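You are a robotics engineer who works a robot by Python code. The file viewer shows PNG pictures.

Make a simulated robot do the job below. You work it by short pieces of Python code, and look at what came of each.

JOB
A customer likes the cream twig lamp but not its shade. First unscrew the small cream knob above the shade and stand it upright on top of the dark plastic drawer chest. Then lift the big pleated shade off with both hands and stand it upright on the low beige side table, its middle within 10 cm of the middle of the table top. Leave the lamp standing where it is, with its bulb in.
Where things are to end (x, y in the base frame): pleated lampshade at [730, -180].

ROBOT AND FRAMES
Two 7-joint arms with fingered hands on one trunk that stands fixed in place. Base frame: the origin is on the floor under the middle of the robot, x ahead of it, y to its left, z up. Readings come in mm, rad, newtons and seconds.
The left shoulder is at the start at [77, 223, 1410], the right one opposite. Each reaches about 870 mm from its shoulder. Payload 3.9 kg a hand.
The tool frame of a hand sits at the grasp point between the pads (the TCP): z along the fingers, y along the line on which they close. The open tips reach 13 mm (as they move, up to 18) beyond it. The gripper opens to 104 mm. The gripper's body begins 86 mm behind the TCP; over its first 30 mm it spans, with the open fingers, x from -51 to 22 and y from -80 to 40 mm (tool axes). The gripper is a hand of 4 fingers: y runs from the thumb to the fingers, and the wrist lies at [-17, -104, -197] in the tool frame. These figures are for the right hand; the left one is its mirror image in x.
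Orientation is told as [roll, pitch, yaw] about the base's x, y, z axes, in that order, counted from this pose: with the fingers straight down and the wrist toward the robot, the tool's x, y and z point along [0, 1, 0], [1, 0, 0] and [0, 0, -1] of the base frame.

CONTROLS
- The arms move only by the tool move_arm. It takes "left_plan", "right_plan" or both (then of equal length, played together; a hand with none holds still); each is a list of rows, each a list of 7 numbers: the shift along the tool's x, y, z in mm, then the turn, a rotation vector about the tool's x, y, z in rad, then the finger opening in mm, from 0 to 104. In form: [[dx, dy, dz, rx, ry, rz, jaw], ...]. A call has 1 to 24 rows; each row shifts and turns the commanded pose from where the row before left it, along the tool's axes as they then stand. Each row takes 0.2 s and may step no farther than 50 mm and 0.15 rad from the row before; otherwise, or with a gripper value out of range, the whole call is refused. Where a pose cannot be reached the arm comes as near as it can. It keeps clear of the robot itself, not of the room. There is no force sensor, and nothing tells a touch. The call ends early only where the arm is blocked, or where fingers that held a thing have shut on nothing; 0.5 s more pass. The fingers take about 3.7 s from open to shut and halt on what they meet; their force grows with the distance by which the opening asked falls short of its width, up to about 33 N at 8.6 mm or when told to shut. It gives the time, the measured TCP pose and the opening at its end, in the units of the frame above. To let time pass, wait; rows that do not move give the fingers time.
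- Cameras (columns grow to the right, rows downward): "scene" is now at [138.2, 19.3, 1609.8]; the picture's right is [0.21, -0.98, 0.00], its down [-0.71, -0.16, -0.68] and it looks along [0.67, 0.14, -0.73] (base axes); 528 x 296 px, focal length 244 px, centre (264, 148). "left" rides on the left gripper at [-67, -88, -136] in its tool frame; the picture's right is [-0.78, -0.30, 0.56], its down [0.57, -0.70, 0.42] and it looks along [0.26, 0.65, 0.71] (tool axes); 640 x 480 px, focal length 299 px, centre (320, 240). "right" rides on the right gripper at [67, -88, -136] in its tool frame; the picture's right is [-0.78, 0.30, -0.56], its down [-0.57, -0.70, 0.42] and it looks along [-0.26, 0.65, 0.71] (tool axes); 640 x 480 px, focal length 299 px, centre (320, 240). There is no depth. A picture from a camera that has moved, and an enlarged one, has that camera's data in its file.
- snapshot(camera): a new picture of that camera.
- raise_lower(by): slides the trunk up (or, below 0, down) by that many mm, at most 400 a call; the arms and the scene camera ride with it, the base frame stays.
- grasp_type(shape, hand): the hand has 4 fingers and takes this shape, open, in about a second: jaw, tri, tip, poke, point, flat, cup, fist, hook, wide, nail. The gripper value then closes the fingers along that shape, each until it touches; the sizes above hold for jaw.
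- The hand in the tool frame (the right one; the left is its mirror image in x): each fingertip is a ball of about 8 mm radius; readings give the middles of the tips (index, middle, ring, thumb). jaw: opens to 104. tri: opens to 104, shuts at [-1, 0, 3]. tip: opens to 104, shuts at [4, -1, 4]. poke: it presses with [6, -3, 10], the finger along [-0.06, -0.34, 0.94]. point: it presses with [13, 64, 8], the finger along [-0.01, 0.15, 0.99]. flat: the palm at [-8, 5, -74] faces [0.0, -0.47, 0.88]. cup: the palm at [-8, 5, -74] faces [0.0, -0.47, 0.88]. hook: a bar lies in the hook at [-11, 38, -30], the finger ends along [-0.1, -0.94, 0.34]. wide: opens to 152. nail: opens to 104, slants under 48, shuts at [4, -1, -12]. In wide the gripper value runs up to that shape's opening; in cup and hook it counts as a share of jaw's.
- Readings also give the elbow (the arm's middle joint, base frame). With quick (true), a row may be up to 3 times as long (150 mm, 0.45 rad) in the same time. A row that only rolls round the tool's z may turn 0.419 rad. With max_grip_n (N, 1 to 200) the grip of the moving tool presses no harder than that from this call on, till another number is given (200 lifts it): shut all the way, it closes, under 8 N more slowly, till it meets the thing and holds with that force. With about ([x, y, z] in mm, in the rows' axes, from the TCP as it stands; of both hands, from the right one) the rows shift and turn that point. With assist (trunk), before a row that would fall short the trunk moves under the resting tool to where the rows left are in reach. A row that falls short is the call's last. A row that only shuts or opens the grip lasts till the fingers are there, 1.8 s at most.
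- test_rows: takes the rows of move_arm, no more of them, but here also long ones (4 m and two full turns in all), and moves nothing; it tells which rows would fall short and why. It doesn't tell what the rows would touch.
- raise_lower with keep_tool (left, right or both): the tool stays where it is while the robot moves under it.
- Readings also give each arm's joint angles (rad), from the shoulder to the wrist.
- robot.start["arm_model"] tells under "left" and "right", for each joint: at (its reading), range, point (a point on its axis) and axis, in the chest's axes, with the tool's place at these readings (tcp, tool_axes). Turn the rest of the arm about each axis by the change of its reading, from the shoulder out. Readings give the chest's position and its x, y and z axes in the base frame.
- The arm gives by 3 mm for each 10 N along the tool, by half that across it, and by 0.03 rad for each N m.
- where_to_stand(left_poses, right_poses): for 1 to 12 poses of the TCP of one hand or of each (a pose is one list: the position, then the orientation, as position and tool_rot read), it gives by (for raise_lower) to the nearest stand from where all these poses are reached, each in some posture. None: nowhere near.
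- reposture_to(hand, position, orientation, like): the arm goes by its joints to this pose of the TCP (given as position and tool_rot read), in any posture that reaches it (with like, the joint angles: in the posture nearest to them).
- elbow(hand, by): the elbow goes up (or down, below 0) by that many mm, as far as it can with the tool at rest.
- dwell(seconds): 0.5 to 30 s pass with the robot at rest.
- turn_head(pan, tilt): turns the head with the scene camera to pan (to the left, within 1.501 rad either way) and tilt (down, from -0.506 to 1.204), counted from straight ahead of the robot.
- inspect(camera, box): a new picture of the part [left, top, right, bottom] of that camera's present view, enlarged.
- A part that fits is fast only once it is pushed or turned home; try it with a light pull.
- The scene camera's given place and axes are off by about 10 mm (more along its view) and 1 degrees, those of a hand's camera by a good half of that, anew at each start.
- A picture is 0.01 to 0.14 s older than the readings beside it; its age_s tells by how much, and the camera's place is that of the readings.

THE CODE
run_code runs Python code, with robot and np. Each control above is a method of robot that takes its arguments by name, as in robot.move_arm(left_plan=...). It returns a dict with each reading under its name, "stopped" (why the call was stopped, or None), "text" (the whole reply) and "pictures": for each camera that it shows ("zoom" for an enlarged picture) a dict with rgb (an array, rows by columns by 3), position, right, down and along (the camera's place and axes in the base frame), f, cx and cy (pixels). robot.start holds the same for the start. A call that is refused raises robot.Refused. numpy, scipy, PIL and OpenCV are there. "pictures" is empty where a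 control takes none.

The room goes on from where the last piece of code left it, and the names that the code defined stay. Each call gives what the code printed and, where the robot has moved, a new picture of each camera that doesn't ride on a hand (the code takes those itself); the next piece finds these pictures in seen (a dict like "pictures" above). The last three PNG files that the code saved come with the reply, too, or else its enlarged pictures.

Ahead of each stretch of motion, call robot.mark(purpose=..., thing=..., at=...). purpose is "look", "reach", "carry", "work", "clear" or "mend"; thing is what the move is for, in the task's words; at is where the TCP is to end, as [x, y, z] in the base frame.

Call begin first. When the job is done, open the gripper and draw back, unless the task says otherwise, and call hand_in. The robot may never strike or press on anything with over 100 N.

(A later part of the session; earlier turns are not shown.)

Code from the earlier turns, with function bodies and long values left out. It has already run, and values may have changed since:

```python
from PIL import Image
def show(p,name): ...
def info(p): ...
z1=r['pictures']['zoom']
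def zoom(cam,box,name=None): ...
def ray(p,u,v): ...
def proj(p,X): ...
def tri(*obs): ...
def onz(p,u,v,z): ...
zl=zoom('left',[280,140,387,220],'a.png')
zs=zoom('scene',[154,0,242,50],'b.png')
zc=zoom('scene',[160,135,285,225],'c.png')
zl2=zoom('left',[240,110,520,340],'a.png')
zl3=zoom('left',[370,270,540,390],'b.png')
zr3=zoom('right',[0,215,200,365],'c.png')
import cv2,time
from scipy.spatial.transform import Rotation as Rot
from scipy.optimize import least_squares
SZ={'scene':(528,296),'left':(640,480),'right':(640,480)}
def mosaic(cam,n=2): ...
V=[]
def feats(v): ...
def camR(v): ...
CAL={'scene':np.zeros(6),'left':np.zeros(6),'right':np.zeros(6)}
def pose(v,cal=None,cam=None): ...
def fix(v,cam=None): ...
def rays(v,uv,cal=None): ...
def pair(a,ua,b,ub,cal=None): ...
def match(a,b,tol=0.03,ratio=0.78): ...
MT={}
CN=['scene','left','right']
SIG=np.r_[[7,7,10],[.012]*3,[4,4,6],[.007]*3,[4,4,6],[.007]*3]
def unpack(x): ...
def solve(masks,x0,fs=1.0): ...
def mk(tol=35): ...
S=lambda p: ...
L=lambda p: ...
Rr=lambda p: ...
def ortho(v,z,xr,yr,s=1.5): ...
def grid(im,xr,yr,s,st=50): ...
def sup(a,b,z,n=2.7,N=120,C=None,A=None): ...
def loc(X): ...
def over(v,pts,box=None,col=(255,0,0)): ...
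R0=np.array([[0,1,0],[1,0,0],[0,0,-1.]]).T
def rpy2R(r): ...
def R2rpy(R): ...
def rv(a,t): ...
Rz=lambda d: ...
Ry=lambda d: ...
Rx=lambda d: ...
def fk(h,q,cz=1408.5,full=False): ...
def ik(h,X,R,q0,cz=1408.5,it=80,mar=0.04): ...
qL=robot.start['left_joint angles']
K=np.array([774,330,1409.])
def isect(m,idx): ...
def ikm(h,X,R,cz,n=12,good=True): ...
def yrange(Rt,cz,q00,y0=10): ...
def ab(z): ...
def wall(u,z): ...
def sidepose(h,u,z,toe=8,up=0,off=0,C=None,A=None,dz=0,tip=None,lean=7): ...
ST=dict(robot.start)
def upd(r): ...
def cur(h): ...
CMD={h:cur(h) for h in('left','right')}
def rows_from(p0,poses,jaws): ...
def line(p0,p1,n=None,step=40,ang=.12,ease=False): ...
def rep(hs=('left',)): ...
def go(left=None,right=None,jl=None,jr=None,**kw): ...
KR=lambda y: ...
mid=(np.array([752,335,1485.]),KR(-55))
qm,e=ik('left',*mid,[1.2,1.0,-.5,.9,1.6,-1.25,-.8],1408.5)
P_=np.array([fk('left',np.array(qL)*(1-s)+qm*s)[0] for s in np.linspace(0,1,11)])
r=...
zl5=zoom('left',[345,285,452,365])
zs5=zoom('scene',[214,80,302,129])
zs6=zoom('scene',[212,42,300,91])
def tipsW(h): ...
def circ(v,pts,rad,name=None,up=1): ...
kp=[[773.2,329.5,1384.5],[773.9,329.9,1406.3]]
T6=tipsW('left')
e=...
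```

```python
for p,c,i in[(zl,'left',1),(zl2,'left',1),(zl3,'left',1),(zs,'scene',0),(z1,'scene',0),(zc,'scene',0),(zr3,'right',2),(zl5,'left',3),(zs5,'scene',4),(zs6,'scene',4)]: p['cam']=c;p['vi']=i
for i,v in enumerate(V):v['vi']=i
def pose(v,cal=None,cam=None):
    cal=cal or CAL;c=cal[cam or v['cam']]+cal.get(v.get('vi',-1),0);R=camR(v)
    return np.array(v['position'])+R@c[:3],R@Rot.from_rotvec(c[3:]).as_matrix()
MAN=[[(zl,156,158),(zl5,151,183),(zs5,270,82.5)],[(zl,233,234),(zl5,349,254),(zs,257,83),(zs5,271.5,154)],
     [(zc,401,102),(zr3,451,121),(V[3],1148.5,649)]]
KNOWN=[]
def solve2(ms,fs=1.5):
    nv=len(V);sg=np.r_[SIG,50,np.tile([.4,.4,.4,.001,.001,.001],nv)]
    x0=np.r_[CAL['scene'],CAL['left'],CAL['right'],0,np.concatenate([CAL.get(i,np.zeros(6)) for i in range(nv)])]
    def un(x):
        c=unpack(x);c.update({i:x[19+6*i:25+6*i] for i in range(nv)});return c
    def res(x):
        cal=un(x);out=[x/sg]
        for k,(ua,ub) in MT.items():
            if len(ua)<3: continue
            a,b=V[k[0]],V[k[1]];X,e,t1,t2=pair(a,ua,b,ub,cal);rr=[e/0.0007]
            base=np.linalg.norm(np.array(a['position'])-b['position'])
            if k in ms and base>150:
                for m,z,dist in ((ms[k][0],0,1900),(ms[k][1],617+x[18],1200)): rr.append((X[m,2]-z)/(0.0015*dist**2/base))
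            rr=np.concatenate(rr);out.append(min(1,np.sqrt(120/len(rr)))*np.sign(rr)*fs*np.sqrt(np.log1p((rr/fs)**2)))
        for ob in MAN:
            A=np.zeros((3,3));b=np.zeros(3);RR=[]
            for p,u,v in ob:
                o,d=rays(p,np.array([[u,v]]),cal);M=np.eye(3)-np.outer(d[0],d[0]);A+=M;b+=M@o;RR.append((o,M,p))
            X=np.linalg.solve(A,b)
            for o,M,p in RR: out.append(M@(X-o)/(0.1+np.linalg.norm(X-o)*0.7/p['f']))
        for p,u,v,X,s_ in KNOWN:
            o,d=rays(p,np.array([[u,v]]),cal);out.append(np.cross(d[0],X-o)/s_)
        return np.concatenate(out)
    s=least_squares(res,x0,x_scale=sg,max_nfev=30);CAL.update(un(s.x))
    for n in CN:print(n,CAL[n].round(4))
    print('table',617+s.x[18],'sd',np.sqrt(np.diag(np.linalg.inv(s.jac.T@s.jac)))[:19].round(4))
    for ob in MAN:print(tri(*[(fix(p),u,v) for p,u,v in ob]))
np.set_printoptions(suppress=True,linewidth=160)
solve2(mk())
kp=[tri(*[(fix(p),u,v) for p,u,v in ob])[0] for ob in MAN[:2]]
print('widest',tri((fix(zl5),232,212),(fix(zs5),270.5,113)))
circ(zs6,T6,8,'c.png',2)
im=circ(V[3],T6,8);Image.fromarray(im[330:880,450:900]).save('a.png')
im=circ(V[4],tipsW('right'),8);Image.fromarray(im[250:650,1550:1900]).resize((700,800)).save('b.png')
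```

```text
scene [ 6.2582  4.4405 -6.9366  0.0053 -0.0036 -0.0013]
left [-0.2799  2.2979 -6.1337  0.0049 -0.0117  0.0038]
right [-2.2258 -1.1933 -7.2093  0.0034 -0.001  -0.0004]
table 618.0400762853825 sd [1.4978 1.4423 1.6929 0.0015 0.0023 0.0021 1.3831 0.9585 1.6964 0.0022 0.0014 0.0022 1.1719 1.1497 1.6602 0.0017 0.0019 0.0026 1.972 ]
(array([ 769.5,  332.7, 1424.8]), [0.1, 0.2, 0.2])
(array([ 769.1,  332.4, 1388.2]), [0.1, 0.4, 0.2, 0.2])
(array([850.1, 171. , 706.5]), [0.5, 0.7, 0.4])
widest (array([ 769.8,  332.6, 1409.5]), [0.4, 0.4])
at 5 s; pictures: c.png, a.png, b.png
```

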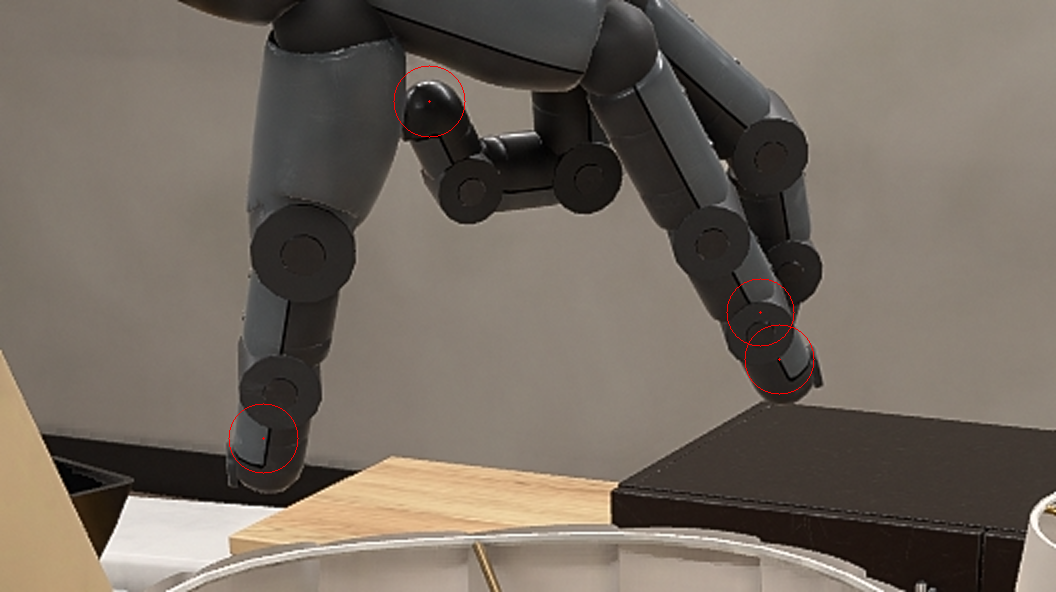

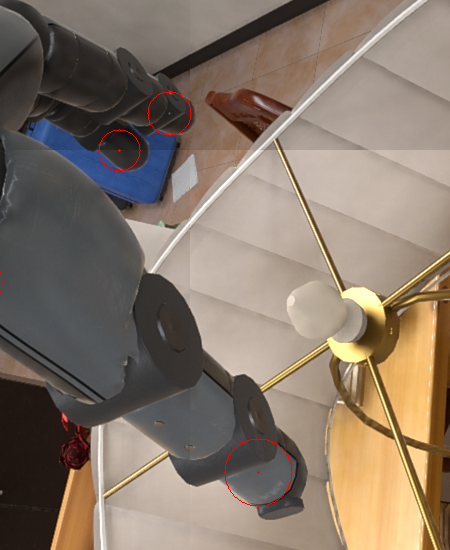

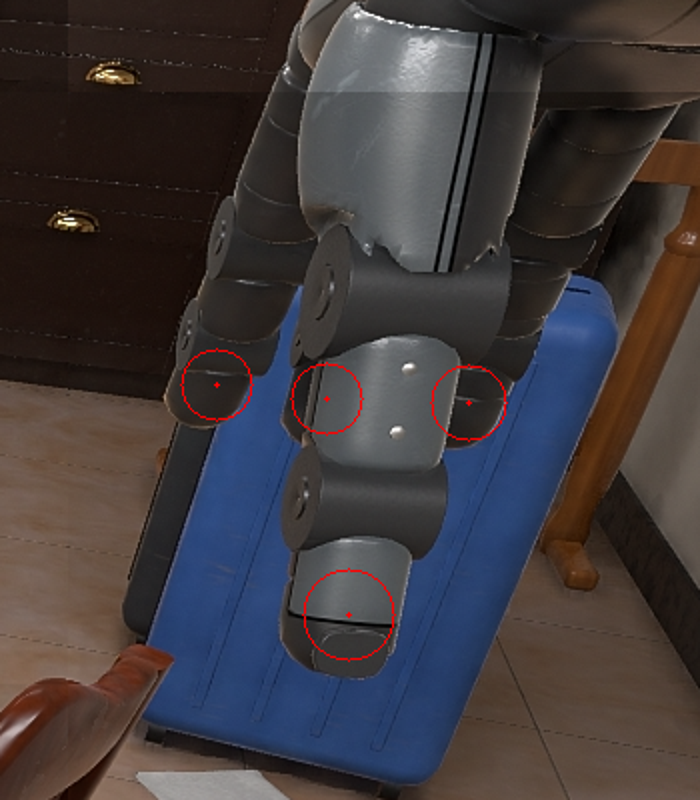

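```python
K=np.array([769.6,332.6,1409.5]);C0=np.array([769.2,332.4]);G=np.array([1,1.3,5.])
def kp_(y,dz=0): R=KR(y);return K+[0,0,dz]-R@G,R
Y0,Y1=-56,46
top=kp_(Y0,40)
ps=line(CMD['left'],top,4)+line(top,kp_(Y0),6)
go(ps,jl=list(np.linspace(96,46,10)));rep()
def look(X,cam,half,name=None,pts=None,rad=0,up=None):
    v=robot.snapshot(camera=cam)['pictures'][cam];v['cam']=cam;u=proj(fix(v),X);W,H=SZ[cam]
    hh=half*H/W;u=np.clip(u,[half,hh],[W-half,H-hh])
    p=zoom(cam,[u[0]-half,u[1]-hh,u[0]+half,u[1]+hh]);p['cam']=cam
    if name:circ(p,[] if pts is None else pts,rad,name,up or(2 if cam=='scene' else 1))
    return p
kpts=[K,K+[0,0,15.3],K-[0,0,21.3]]
za=look(K,'left',70,'a.png',kpts,[11,0,0]);zb=look(K,'scene',44,'b.png',kpts,[11,0,0])
X,R=cur('left');print(R.T@(K-X))
```

```text
t 7.5 stopped None chest [0.8, 0.7, 1408.6]
left [ 766.5  333.  1413.8] err [-0.1 -0.1  0. ] [-0.002 -0.001  0.   ] w 42.5 q [1.424, 0.908, -0.562, 0.789, 1.573, -1.354, -0.908] elb [339.7, 365.7, 1459.1] 
  tips [[-9.1, 28.7, 4.2], [11.3, 29.1, 3.9], [30.2, -7.5, -54.3], [0.6, -28.3, 3.4]]
[1.07997031 1.27660394 5.04618138]
at 7 s; pictures: scene, a.png, b.png
```

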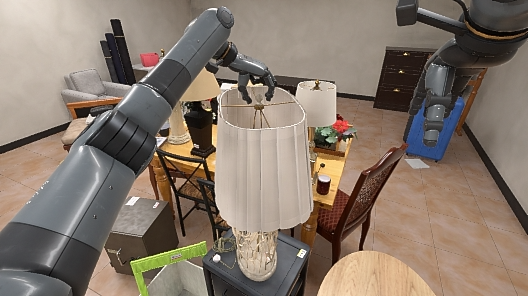

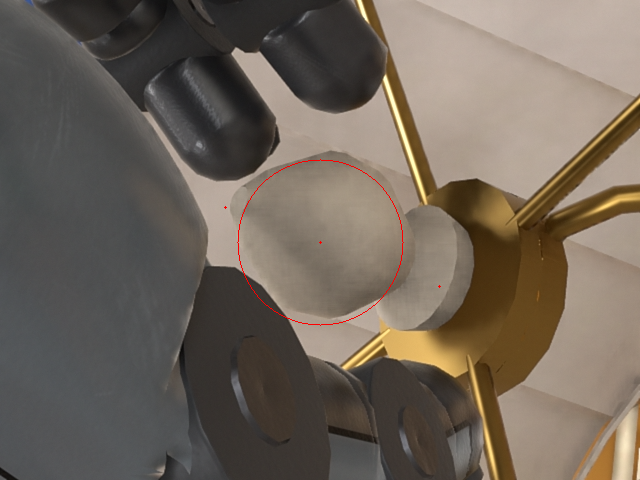

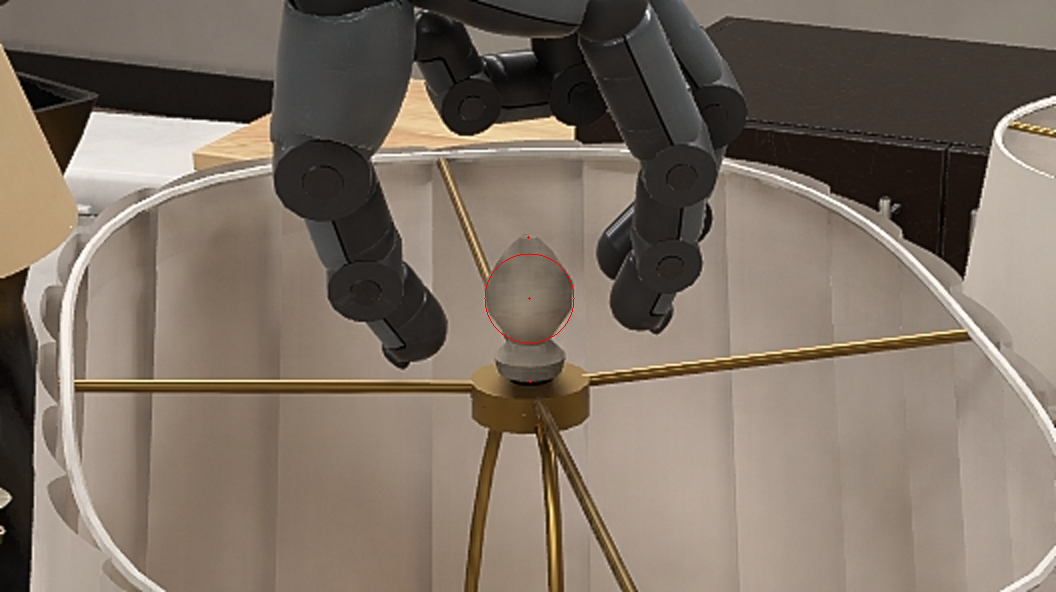

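```python
MAN[0]+=[(za,238,197),(zb,264,119)];MAN[1]+=[(za,450,278)];zb['vi']=4
solve2(mk())
tp,hb=[tri(*[(fix(p),u,v) for p,u,v in ob])[0] for ob in MAN[:2]]
print(tri((fix(za),325,236),(fix(zb),264.5,149)),tri((fix(za),238,197),(fix(zb),264,119)))
K=hb+(tp-hb)*21.3/36.6;print(K);C0=K[:2].copy()
assert np.linalg.norm(K-[769.6,332.6,1409.5])<4
G=np.array([1,1.3,4.5])
go([kp_(Y0),kp_(Y0)],jl=[36,10],max_grip_n=25);rep()
kpts=[K,tp,hb]
za2=look(K,'left',70,'a.png',kpts,[11,0,0]);zb2=look(K,'scene',44,'b.png',kpts,[11,0,0])
```

```text
scene [ 5.754   5.3938 -7.971   0.0043 -0.0032 -0.0009]
left [-0.1707  3.3913 -6.8856  0.0047 -0.0109  0.0038]
right [-2.7583  0.1233 -7.8963  0.0023 -0.0011 -0.0004]
table 617.4459239438276 sd [1.4769 1.4035 1.6352 0.0014 0.0022 0.0021 1.298  0.888  1.6461 0.0021 0.0013 0.0022 1.1532 1.0946 1.6343 0.0017 0.0019 0.0026 1.8758]
(array([ 768.6,  332.5, 1423.6]), [0.1, 0.3, 0.2, 0.3, 0.3])
(array([ 768.2,  332.4, 1387.1]), [0.1, 0.4, 0.1, 0.3, 0.1])
(array([847.9, 170.4, 705.5]), [0.5, 0.6, 0.3])
(array([ 769.6,  332.8, 1408.1]), [0.2, 0.2]) (array([ 768.3,  332.3, 1423.5]), [0.1, 0.1])
[ 768.43278689  332.45819672 1408.34180328]
t 9.1 stopped None chest [1.2, 0.9, 1408.5]
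left [ 765.8  332.4 1410.5] err [ 0.2 -0.5 -1.6] [-0.002  0.001 -0.002] w 16.0 q [1.407, 0.915, -0.559, 0.813, 1.574, -1.349, -0.899] elb [337.3, 366.4, 1455.8] 
  tips [[-8.1, 14.7, 1.8], [11.0, 14.3, 2.4], [30.5, -6.9, -60.9], [0.4, -13.4, 2.0]]
at 9 s; pictures: scene, a.png, b.png
```

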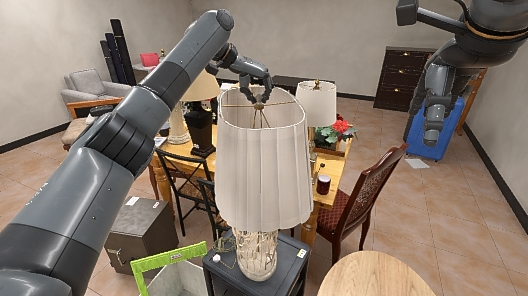

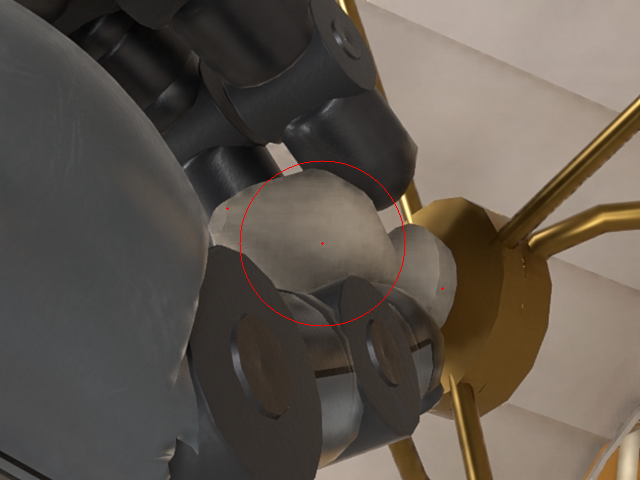

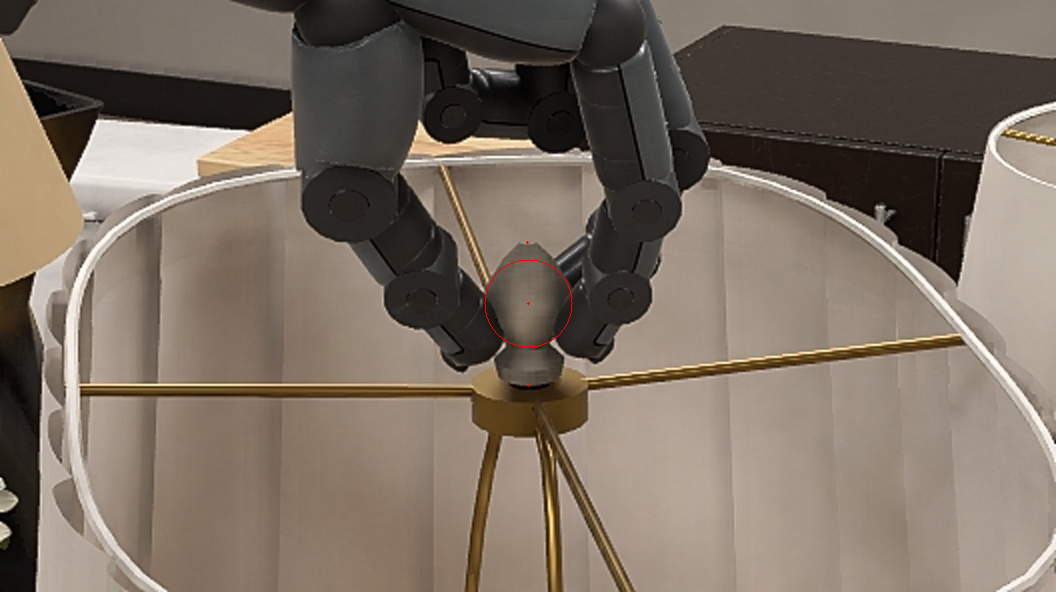

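```python
ys=np.linspace(Y0,Y1,14)[1:]
print(robot.test_rows(left_plan=rows_from(CMD['left'],[kp_(y) for y in ys],10))['text'])
robot.mark(purpose='work',thing='small cream knob',at=[float(a) for a in kp_(Y1)[0].round()])
go([kp_(y) for y in ys[:3]],jl=10);rep()
za2=look(K,'left',70,'a.png',kpts,[11,0,0]);zb2=look(K,'scene',44,'b.png',kpts,[11,0,0])
```

```text
every row is in reach
left fingertips at the last pose, as now bent (base frame): [[783.0, 335.0, 1410.0], [770.0, 348.0, 1415.0], [746.0, 325.0, 1477.0], [759.0, 321.0, 1408.0]]
t 11.0 stopped None chest [-0.1, 0.6, 1407.9]
left [ 766.3  331.2 1411.3] err [ 0.7 -0.5 -0.8] [-0.001  0.002 -0.001] w 15.5 q [1.29, 1.045, -0.681, 1.206, 1.319, -1.169, -0.258] elb [313.3, 405.3, 1437.6] 
  tips [[-8.0, 13.6, 3.6], [11.0, 14.3, 2.4], [29.8, -5.6, -64.0], [0.0, -14.1, 2.0]]
at 11 s; pictures: scene, a.png, b.png
```

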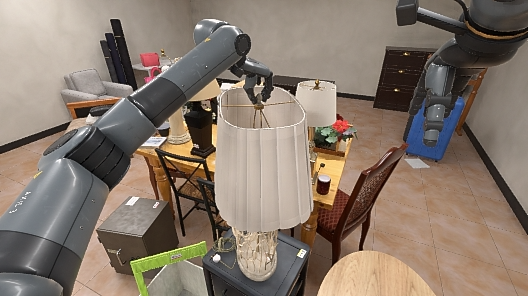

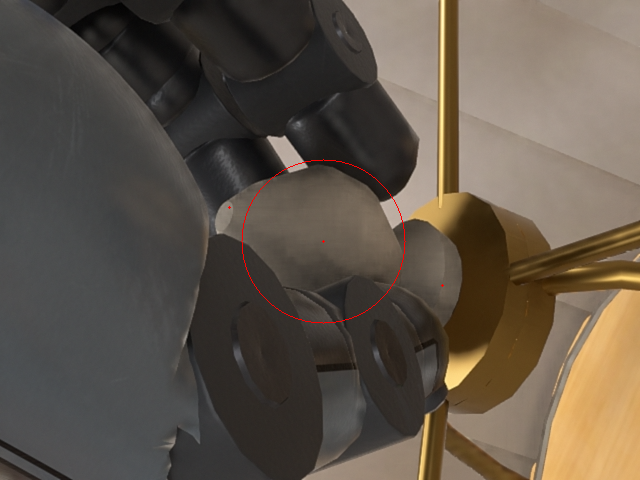

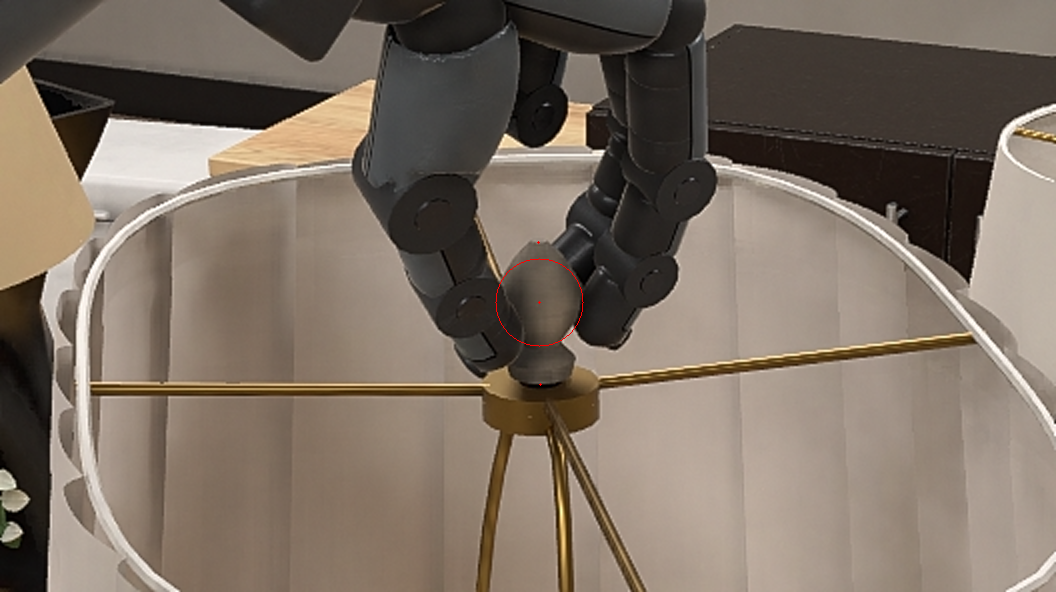

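```python
go([kp_(y,.04*i) for i,y in enumerate(ys[3:])],jl=10);rep()
za3=look(K,'left',70,'a.png',kpts,[11,0,0]);zb3=look(K,'scene',44,'b.png',kpts,[11,0,0])
V.append(mosaic('left',2));V[-1]['vi']=len(V)-1;show(V[-1],'c.png')
```

```text
t 13.5 stopped None chest [1.8, 0.6, 1410.0]
left [ 769.   329.6 1410.3] err [ 0.4  0.1 -2.2] [-0.004 -0.002 -0.001] w 14.8 q [1.588, 0.616, -1.068, 0.71, 0.618, -1.658, 1.007] elb [372.0, 270.7, 1467.2] 
  tips [[-7.6, 14.3, 2.3], [11.0, 14.3, 2.4], [29.8, -5.6, -64.0], [0.0, -14.1, 2.0]]
at 13 s; pictures: scene, a.png, b.png, c.png
```

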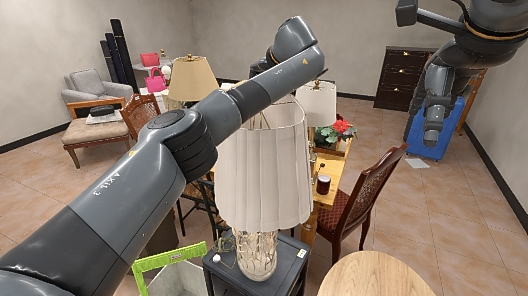

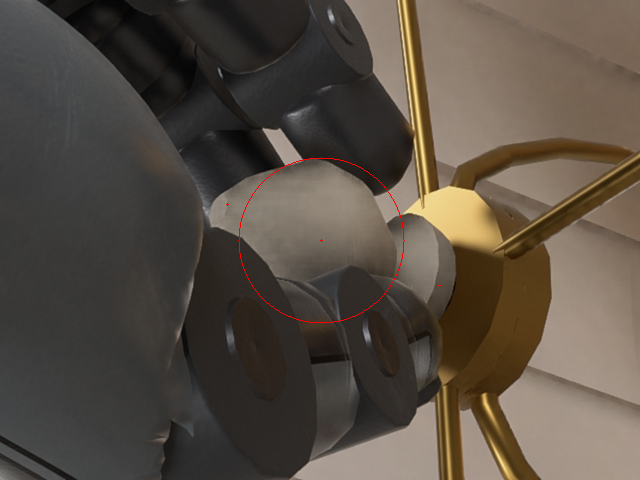

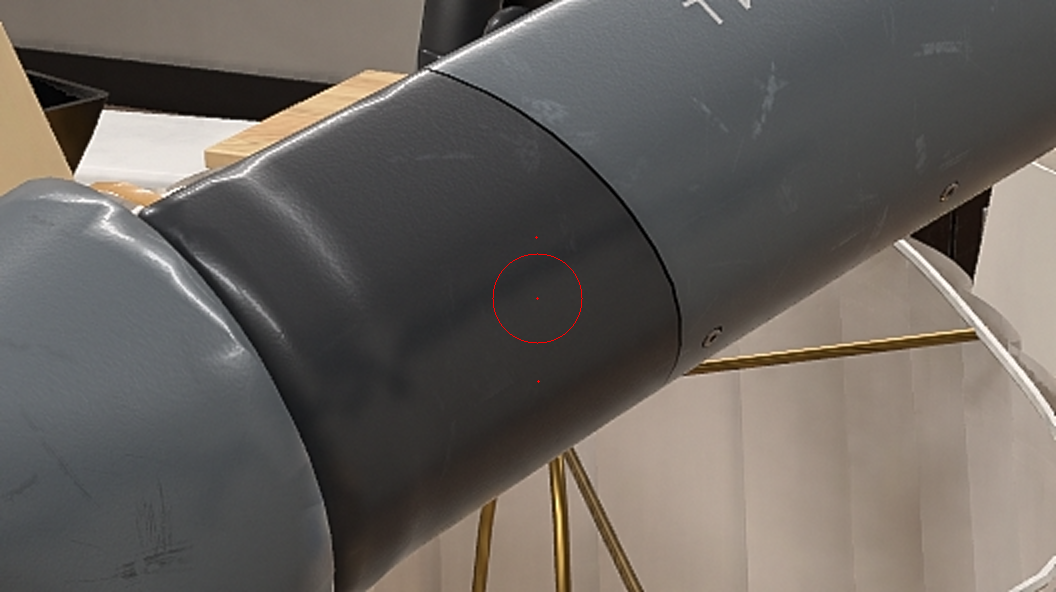

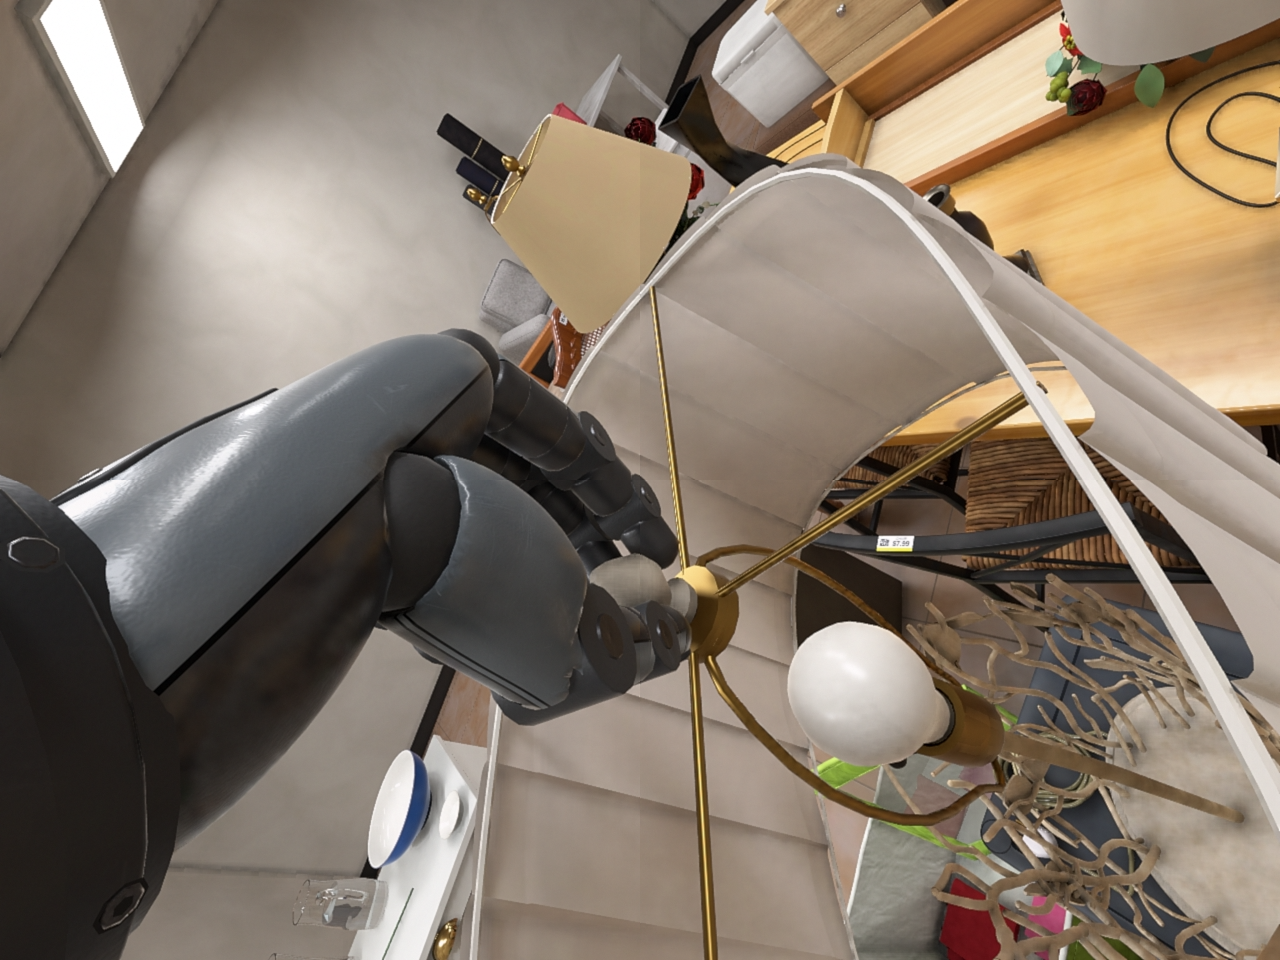

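```python
def stroke(dz0,dz1):
    back=np.linspace(Y1,Y0,14)[1:]
    go([CMD['left']]+[kp_(y,dz0) for y in back],jl=42);rep()
    p=look(K,'scene',44,'a.png',kpts,[0,0,0])
    if ST['stopped']:return
    go([kp_(Y0,dz0)],jl=10);rep()
    if ST['stopped'] or not 12<ST['left_grip_width']<24:return
    go([kp_(y,dz0+(dz1-dz0)*(i+1)/13) for i,y in enumerate(ys)],jl=10);rep()
    return p,look(K,'left',70,'b.png',kpts,[11,0,0])
s2=stroke(0,.4)
```

```text
t 18.5 stopped None chest [1.0, 0.4, 1410.0]
left [ 765.   333.7 1413.2] err [-0.6  0.8  1.1] [-0.001  0.001  0.001] w 42.3 q [1.421, 0.93, -0.602, 0.813, 1.611, -1.337, -0.897] elb [336.1, 371.5, 1461.8] 
  tips [[-8.9, 28.7, 4.3], [10.7, 29.0, 3.9], [29.9, -7.0, -54.3], [-0.6, -29.5, 1.7]]
t 20.0 stopped None chest [1.2, 0.0, 1410.0]
left [ 765.4  332.8 1413.8] err [-0.2 -0.1  1.7] [-0.001  0.001  0.001] w 13.0 q [1.417, 0.932, -0.6, 0.819, 1.611, -1.335, -0.895] elb [338.1, 372.1, 1460.0] 
  tips [[-8.1, 14.0, 3.9], [11.0, 14.7, 3.7], [30.4, -6.8, -58.9], [1.2, -14.8, 1.2]]
t 23.3 stopped None chest [2.0, -0.3, 1409.0]
left [ 767.7  330.7 1412.6] err [-0.9  1.2  0.1] [0.001 0.001 0.004] w 13.5 q [1.602, 0.604, -1.08, 0.681, 0.625, -1.653, 1.0] elb [373.5, 266.6, 1466.4] 
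  tips [[-8.1, 14.0, 3.9], [11.0, 14.7, 3.7], [30.6, -5.0, -64.2], [0.0, -14.8, 3.1]]
at 23 s; pictures: scene, a.png, b.png
```

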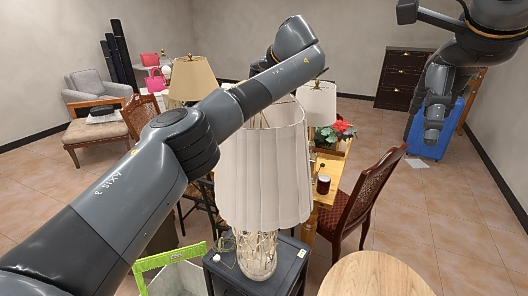

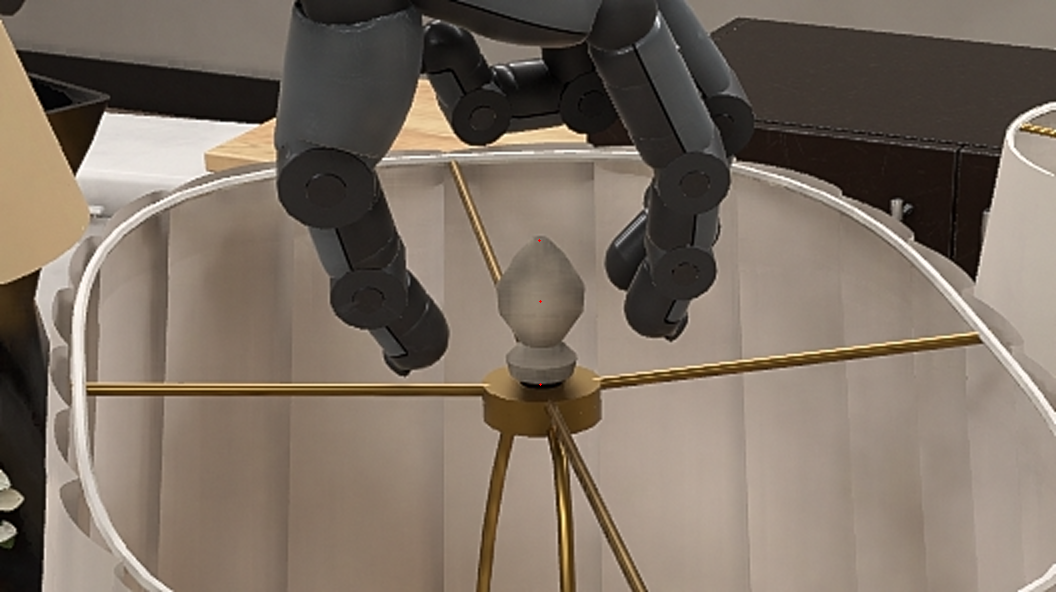

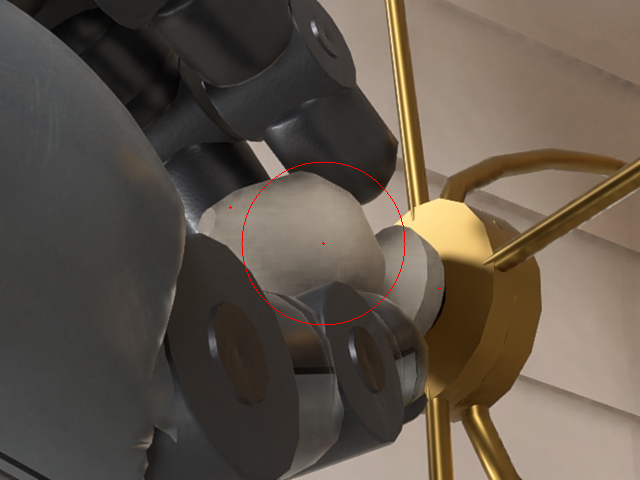

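```python
BOX=[275,262,382,342]
def kn(name=None):
    p=zoom('left',BOX,name);p['cam']='left';return p
k0=kn()
go([kp_(Y1,3.0)],jl=10);rep()
k1=kn()
Image.fromarray(np.hstack([k0['rgb'],k1['rgb']])).save('a.png')
```

```text
t 24.0 stopped None chest [1.2, -1.0, 1407.1]
left [ 769.   330.9 1412.1] err [ 0.4  1.4 -3. ] [-0.002  0.003  0.002] w 14.3 q [1.604, 0.604, -1.08, 0.677, 0.627, -1.651, 0.997] elb [374.1, 268.6, 1466.3] 
  tips [[-7.6, 13.3, 4.3], [11.2, 13.9, 3.2], [30.6, -5.0, -64.2], [1.4, -14.7, 1.9]]
at 24 s; pictures: scene, a.png
```

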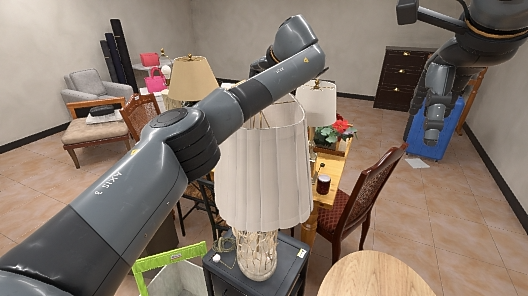

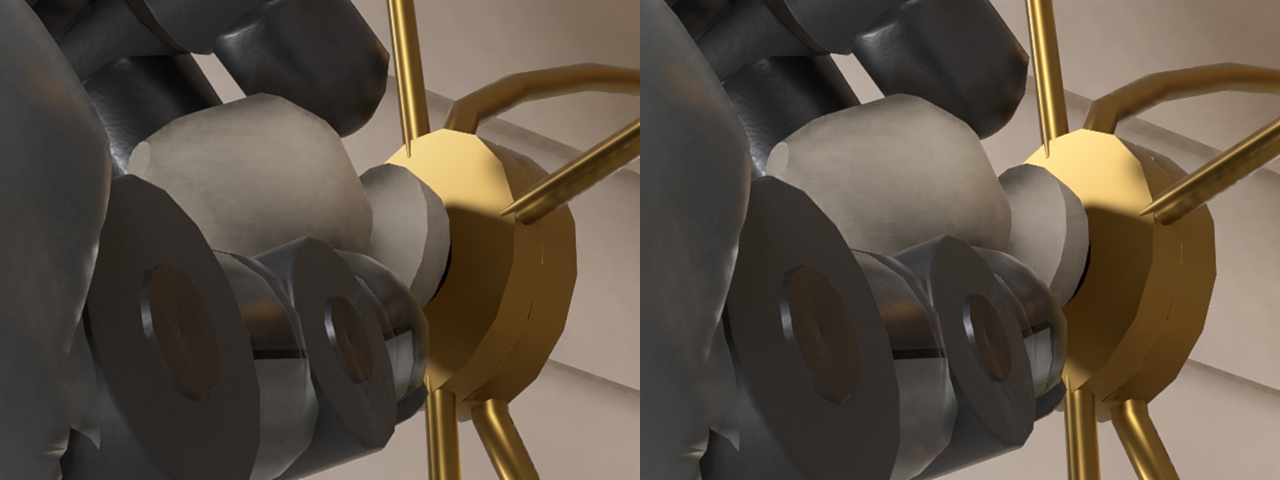

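```python
def stroke(dz0,dz1):
    back=np.linspace(Y1,Y0,14)[1:]
    go([kp_(Y1,dz0)]+[kp_(y,dz0) for y in back],jl=42) if False else None
    go([CMD['left']]+[kp_(y,dz0) for y in back],jl=42)
    p=look(K,'scene',44,'a.png',kpts,[0,0,0])
    if ST['stopped']:return
    go([kp_(Y0,dz0)],jl=10);rep()
    if ST['stopped'] or not 11<ST['left_grip_width']<24:return
    go([kp_(y,dz0+(dz1-dz0)*((i+1)/13)**2) for i,y in enumerate(ys)],jl=10);rep()
    k=kn();Image.fromarray(np.hstack([k1['rgb'],k['rgb']])).save('b.png')
    return p,k
s3=stroke(1.5,5)
```

```text
t 30.8 stopped None chest [0.2, -0.7, 1408.8]
left [ 766.6  333.  1413.1] err [ 1.   0.1 -0.5] [ 0.002 -0.001  0.003] w 14.5 q [1.421, 0.937, -0.611, 0.826, 1.614, -1.332, -0.89] elb [332.1, 372.3, 1462.8] 
  tips [[-7.7, 15.5, 4.1], [10.8, 14.5, 3.9], [29.6, -7.1, -60.8], [-0.5, -14.1, 1.6]]
t 33.9 stopped None chest [2.0, -0.8, 1407.8]
left [ 769.8  329.2 1415.5] err [ 1.2 -0.3 -1.6] [-0.001 -0.002 -0.001] w 14.0 q [1.614, 0.613, -1.108, 0.686, 0.653, -1.648, 1.004] elb [373.1, 269.7, 1473.1] 
  tips [[-8.2, 13.9, 3.7], [10.8, 14.5, 3.9], [30.5, -4.4, -64.9], [-0.4, -16.4, 1.8]]
at 34 s; pictures: scene, a.png, b.png
```

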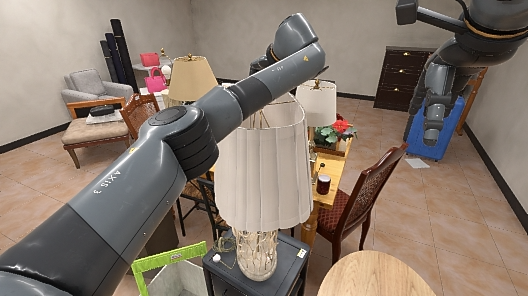

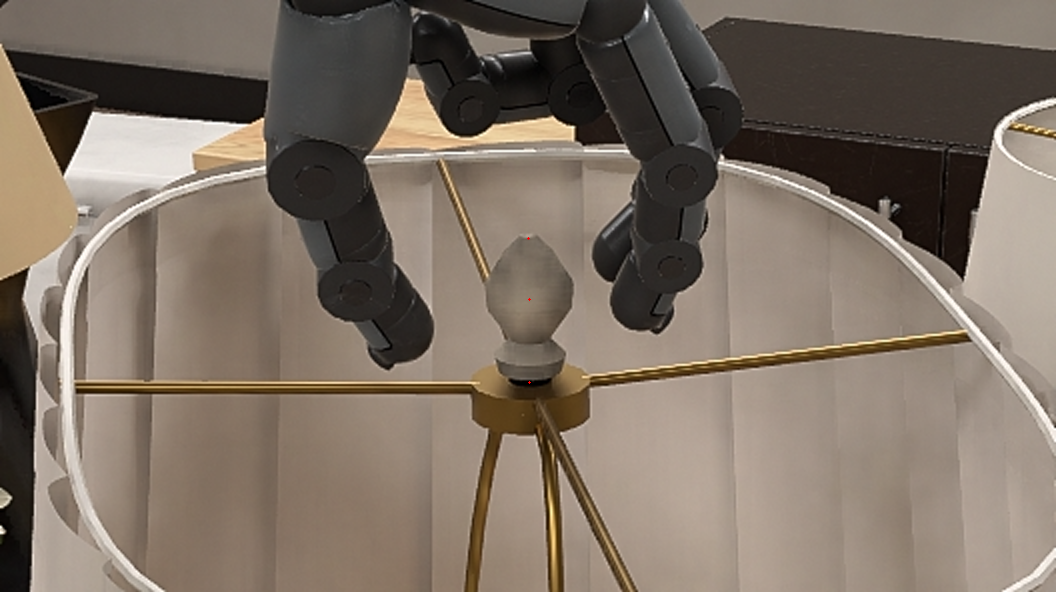

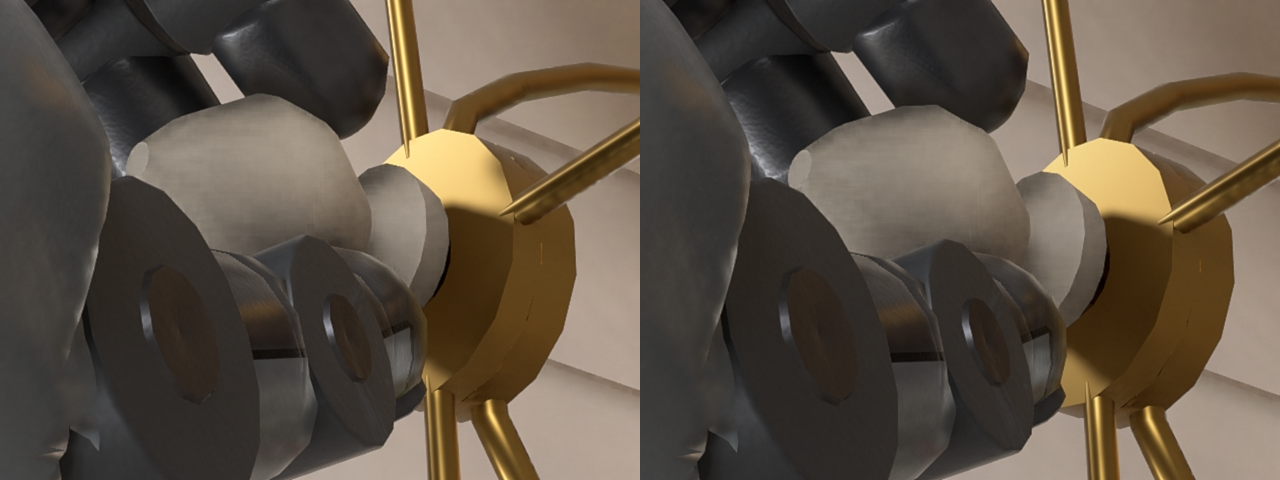

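```python
s4=stroke(.8,3.8)
```

```text
t 40.2 stopped None chest [0.9, -0.6, 1410.0]
left [ 763.7  331.2 1414.5] err [-1.9 -1.7  1.6] [0.    0.001 0.002] w 14.2 q [1.419, 0.944, -0.623, 0.831, 1.628, -1.328, -0.888] elb [331.5, 376.7, 1461.0] 
  tips [[-8.1, 14.1, 4.1], [10.9, 16.1, 3.5], [30.4, -7.3, -60.0], [0.3, -12.2, 1.6]]
t 43.3 stopped None chest [3.2, -1.4, 1407.2]
left [ 769.6  329.4 1414.4] err [ 1.  -0.1 -1.5] [-0.005  0.003 -0.001] w 14.3 q [1.618, 0.623, -1.121, 0.696, 0.674, -1.651, 1.007] elb [370.8, 272.6, 1474.9] 
  tips [[-8.1, 14.1, 4.1], [10.9, 16.1, 3.5], [29.7, -3.3, -65.3], [1.1, -14.4, 1.7]]
at 44 s; pictures: scene, a.png, b.png
```

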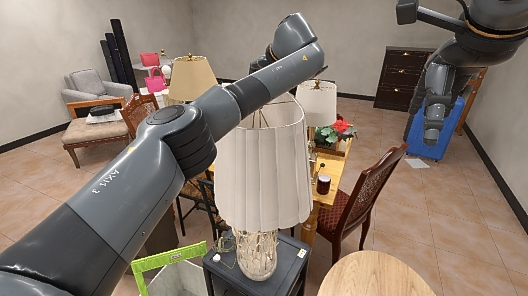

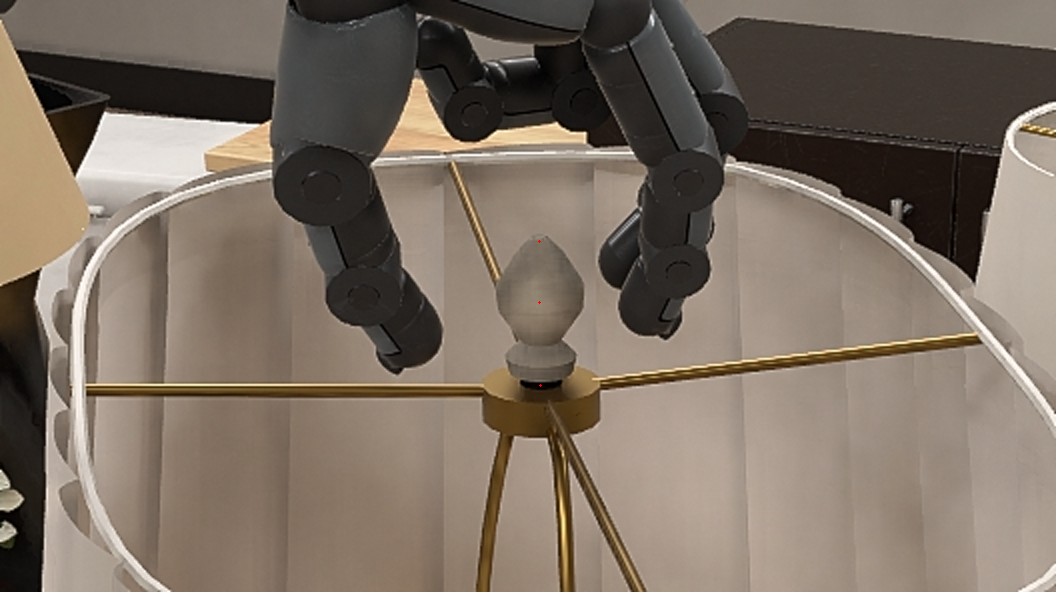

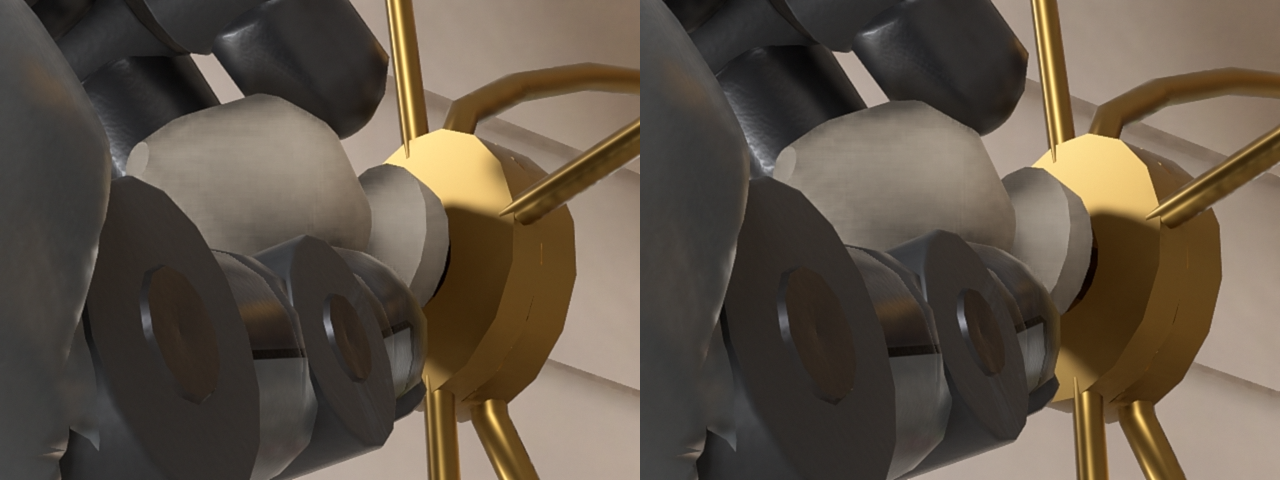

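```python
s5=stroke(1.1,4.1)
```

```text
t 49.4 stopped None chest [-0.3, -1.5, 1408.0]
left [ 764.   332.3 1413.7] err [-1.6 -0.6  0.5] [-0.001 -0.001  0.001] w 14.8 q [1.429, 0.951, -0.642, 0.826, 1.648, -1.323, -0.892] elb [331.3, 372.9, 1460.3] 
  tips [[-7.5, 13.4, 3.7], [10.9, 16.0, 4.1], [30.2, -7.8, -60.2], [-0.1, -14.2, 1.5]]
t 52.5 stopped None chest [2.8, -0.8, 1408.0]
left [ 770.2  329.4 1416.5] err [ 1.6 -0.1  0.3] [-0.     0.002  0.001] w 14.7 q [1.621, 0.63, -1.143, 0.707, 0.689, -1.649, 1.018] elb [373.7, 274.8, 1473.8] 
  tips [[-8.5, 13.1, 4.2], [11.7, 15.1, 3.6], [29.8, -3.8, -64.3], [-0.2, -14.8, 2.2]]
at 53 s; pictures: scene, a.png, b.png
```

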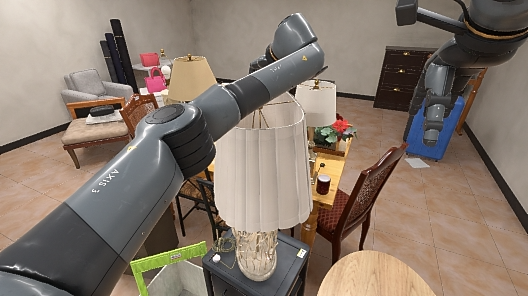

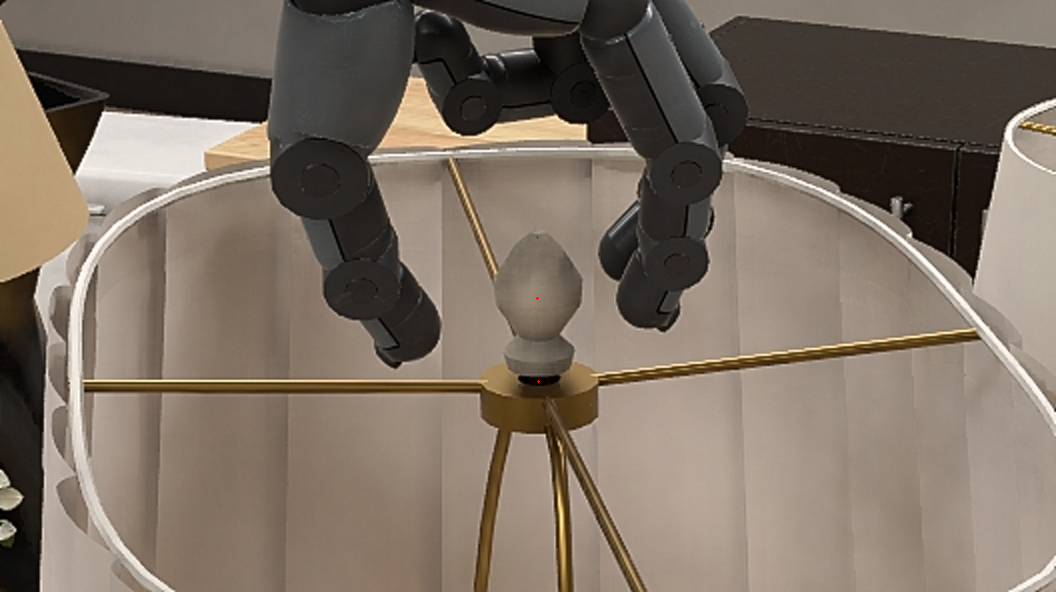

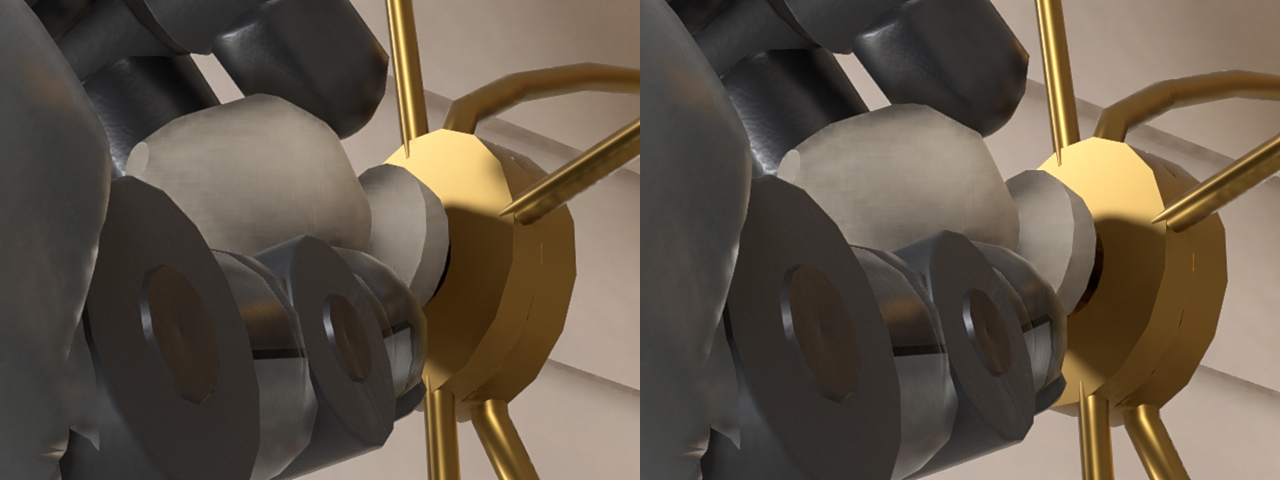

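```python
s6=stroke(1.3,4.3)
```

```text
t 58.7 stopped None chest [0.7, 0.1, 1408.4]
left [ 763.7  332.3 1415.3] err [-1.9 -0.6  1.9] [-0.001  0.     0.001] w 13.3 q [1.44, 0.955, -0.663, 0.819, 1.665, -1.319, -0.895] elb [332.1, 374.7, 1467.7] 
  tips [[-7.6, 13.7, 4.5], [11.3, 16.9, 3.7], [29.9, -6.7, -60.8], [-0.3, -13.4, 2.1]]
t 61.9 stopped None chest [1.2, 0.2, 1409.9]
left [ 766.6  331.6 1418.9] err [-2.   2.1  2.5] [0.001 0.001 0.001] w 14.7 q [1.625, 0.639, -1.161, 0.716, 0.705, -1.648, 1.023] elb [373.7, 277.2, 1473.9] 
  tips [[-8.2, 13.5, 4.0], [10.8, 15.6, 4.0], [30.0, -5.2, -64.6], [-0.3, -14.7, 2.0]]
at 62 s; pictures: scene, a.png, b.png
```

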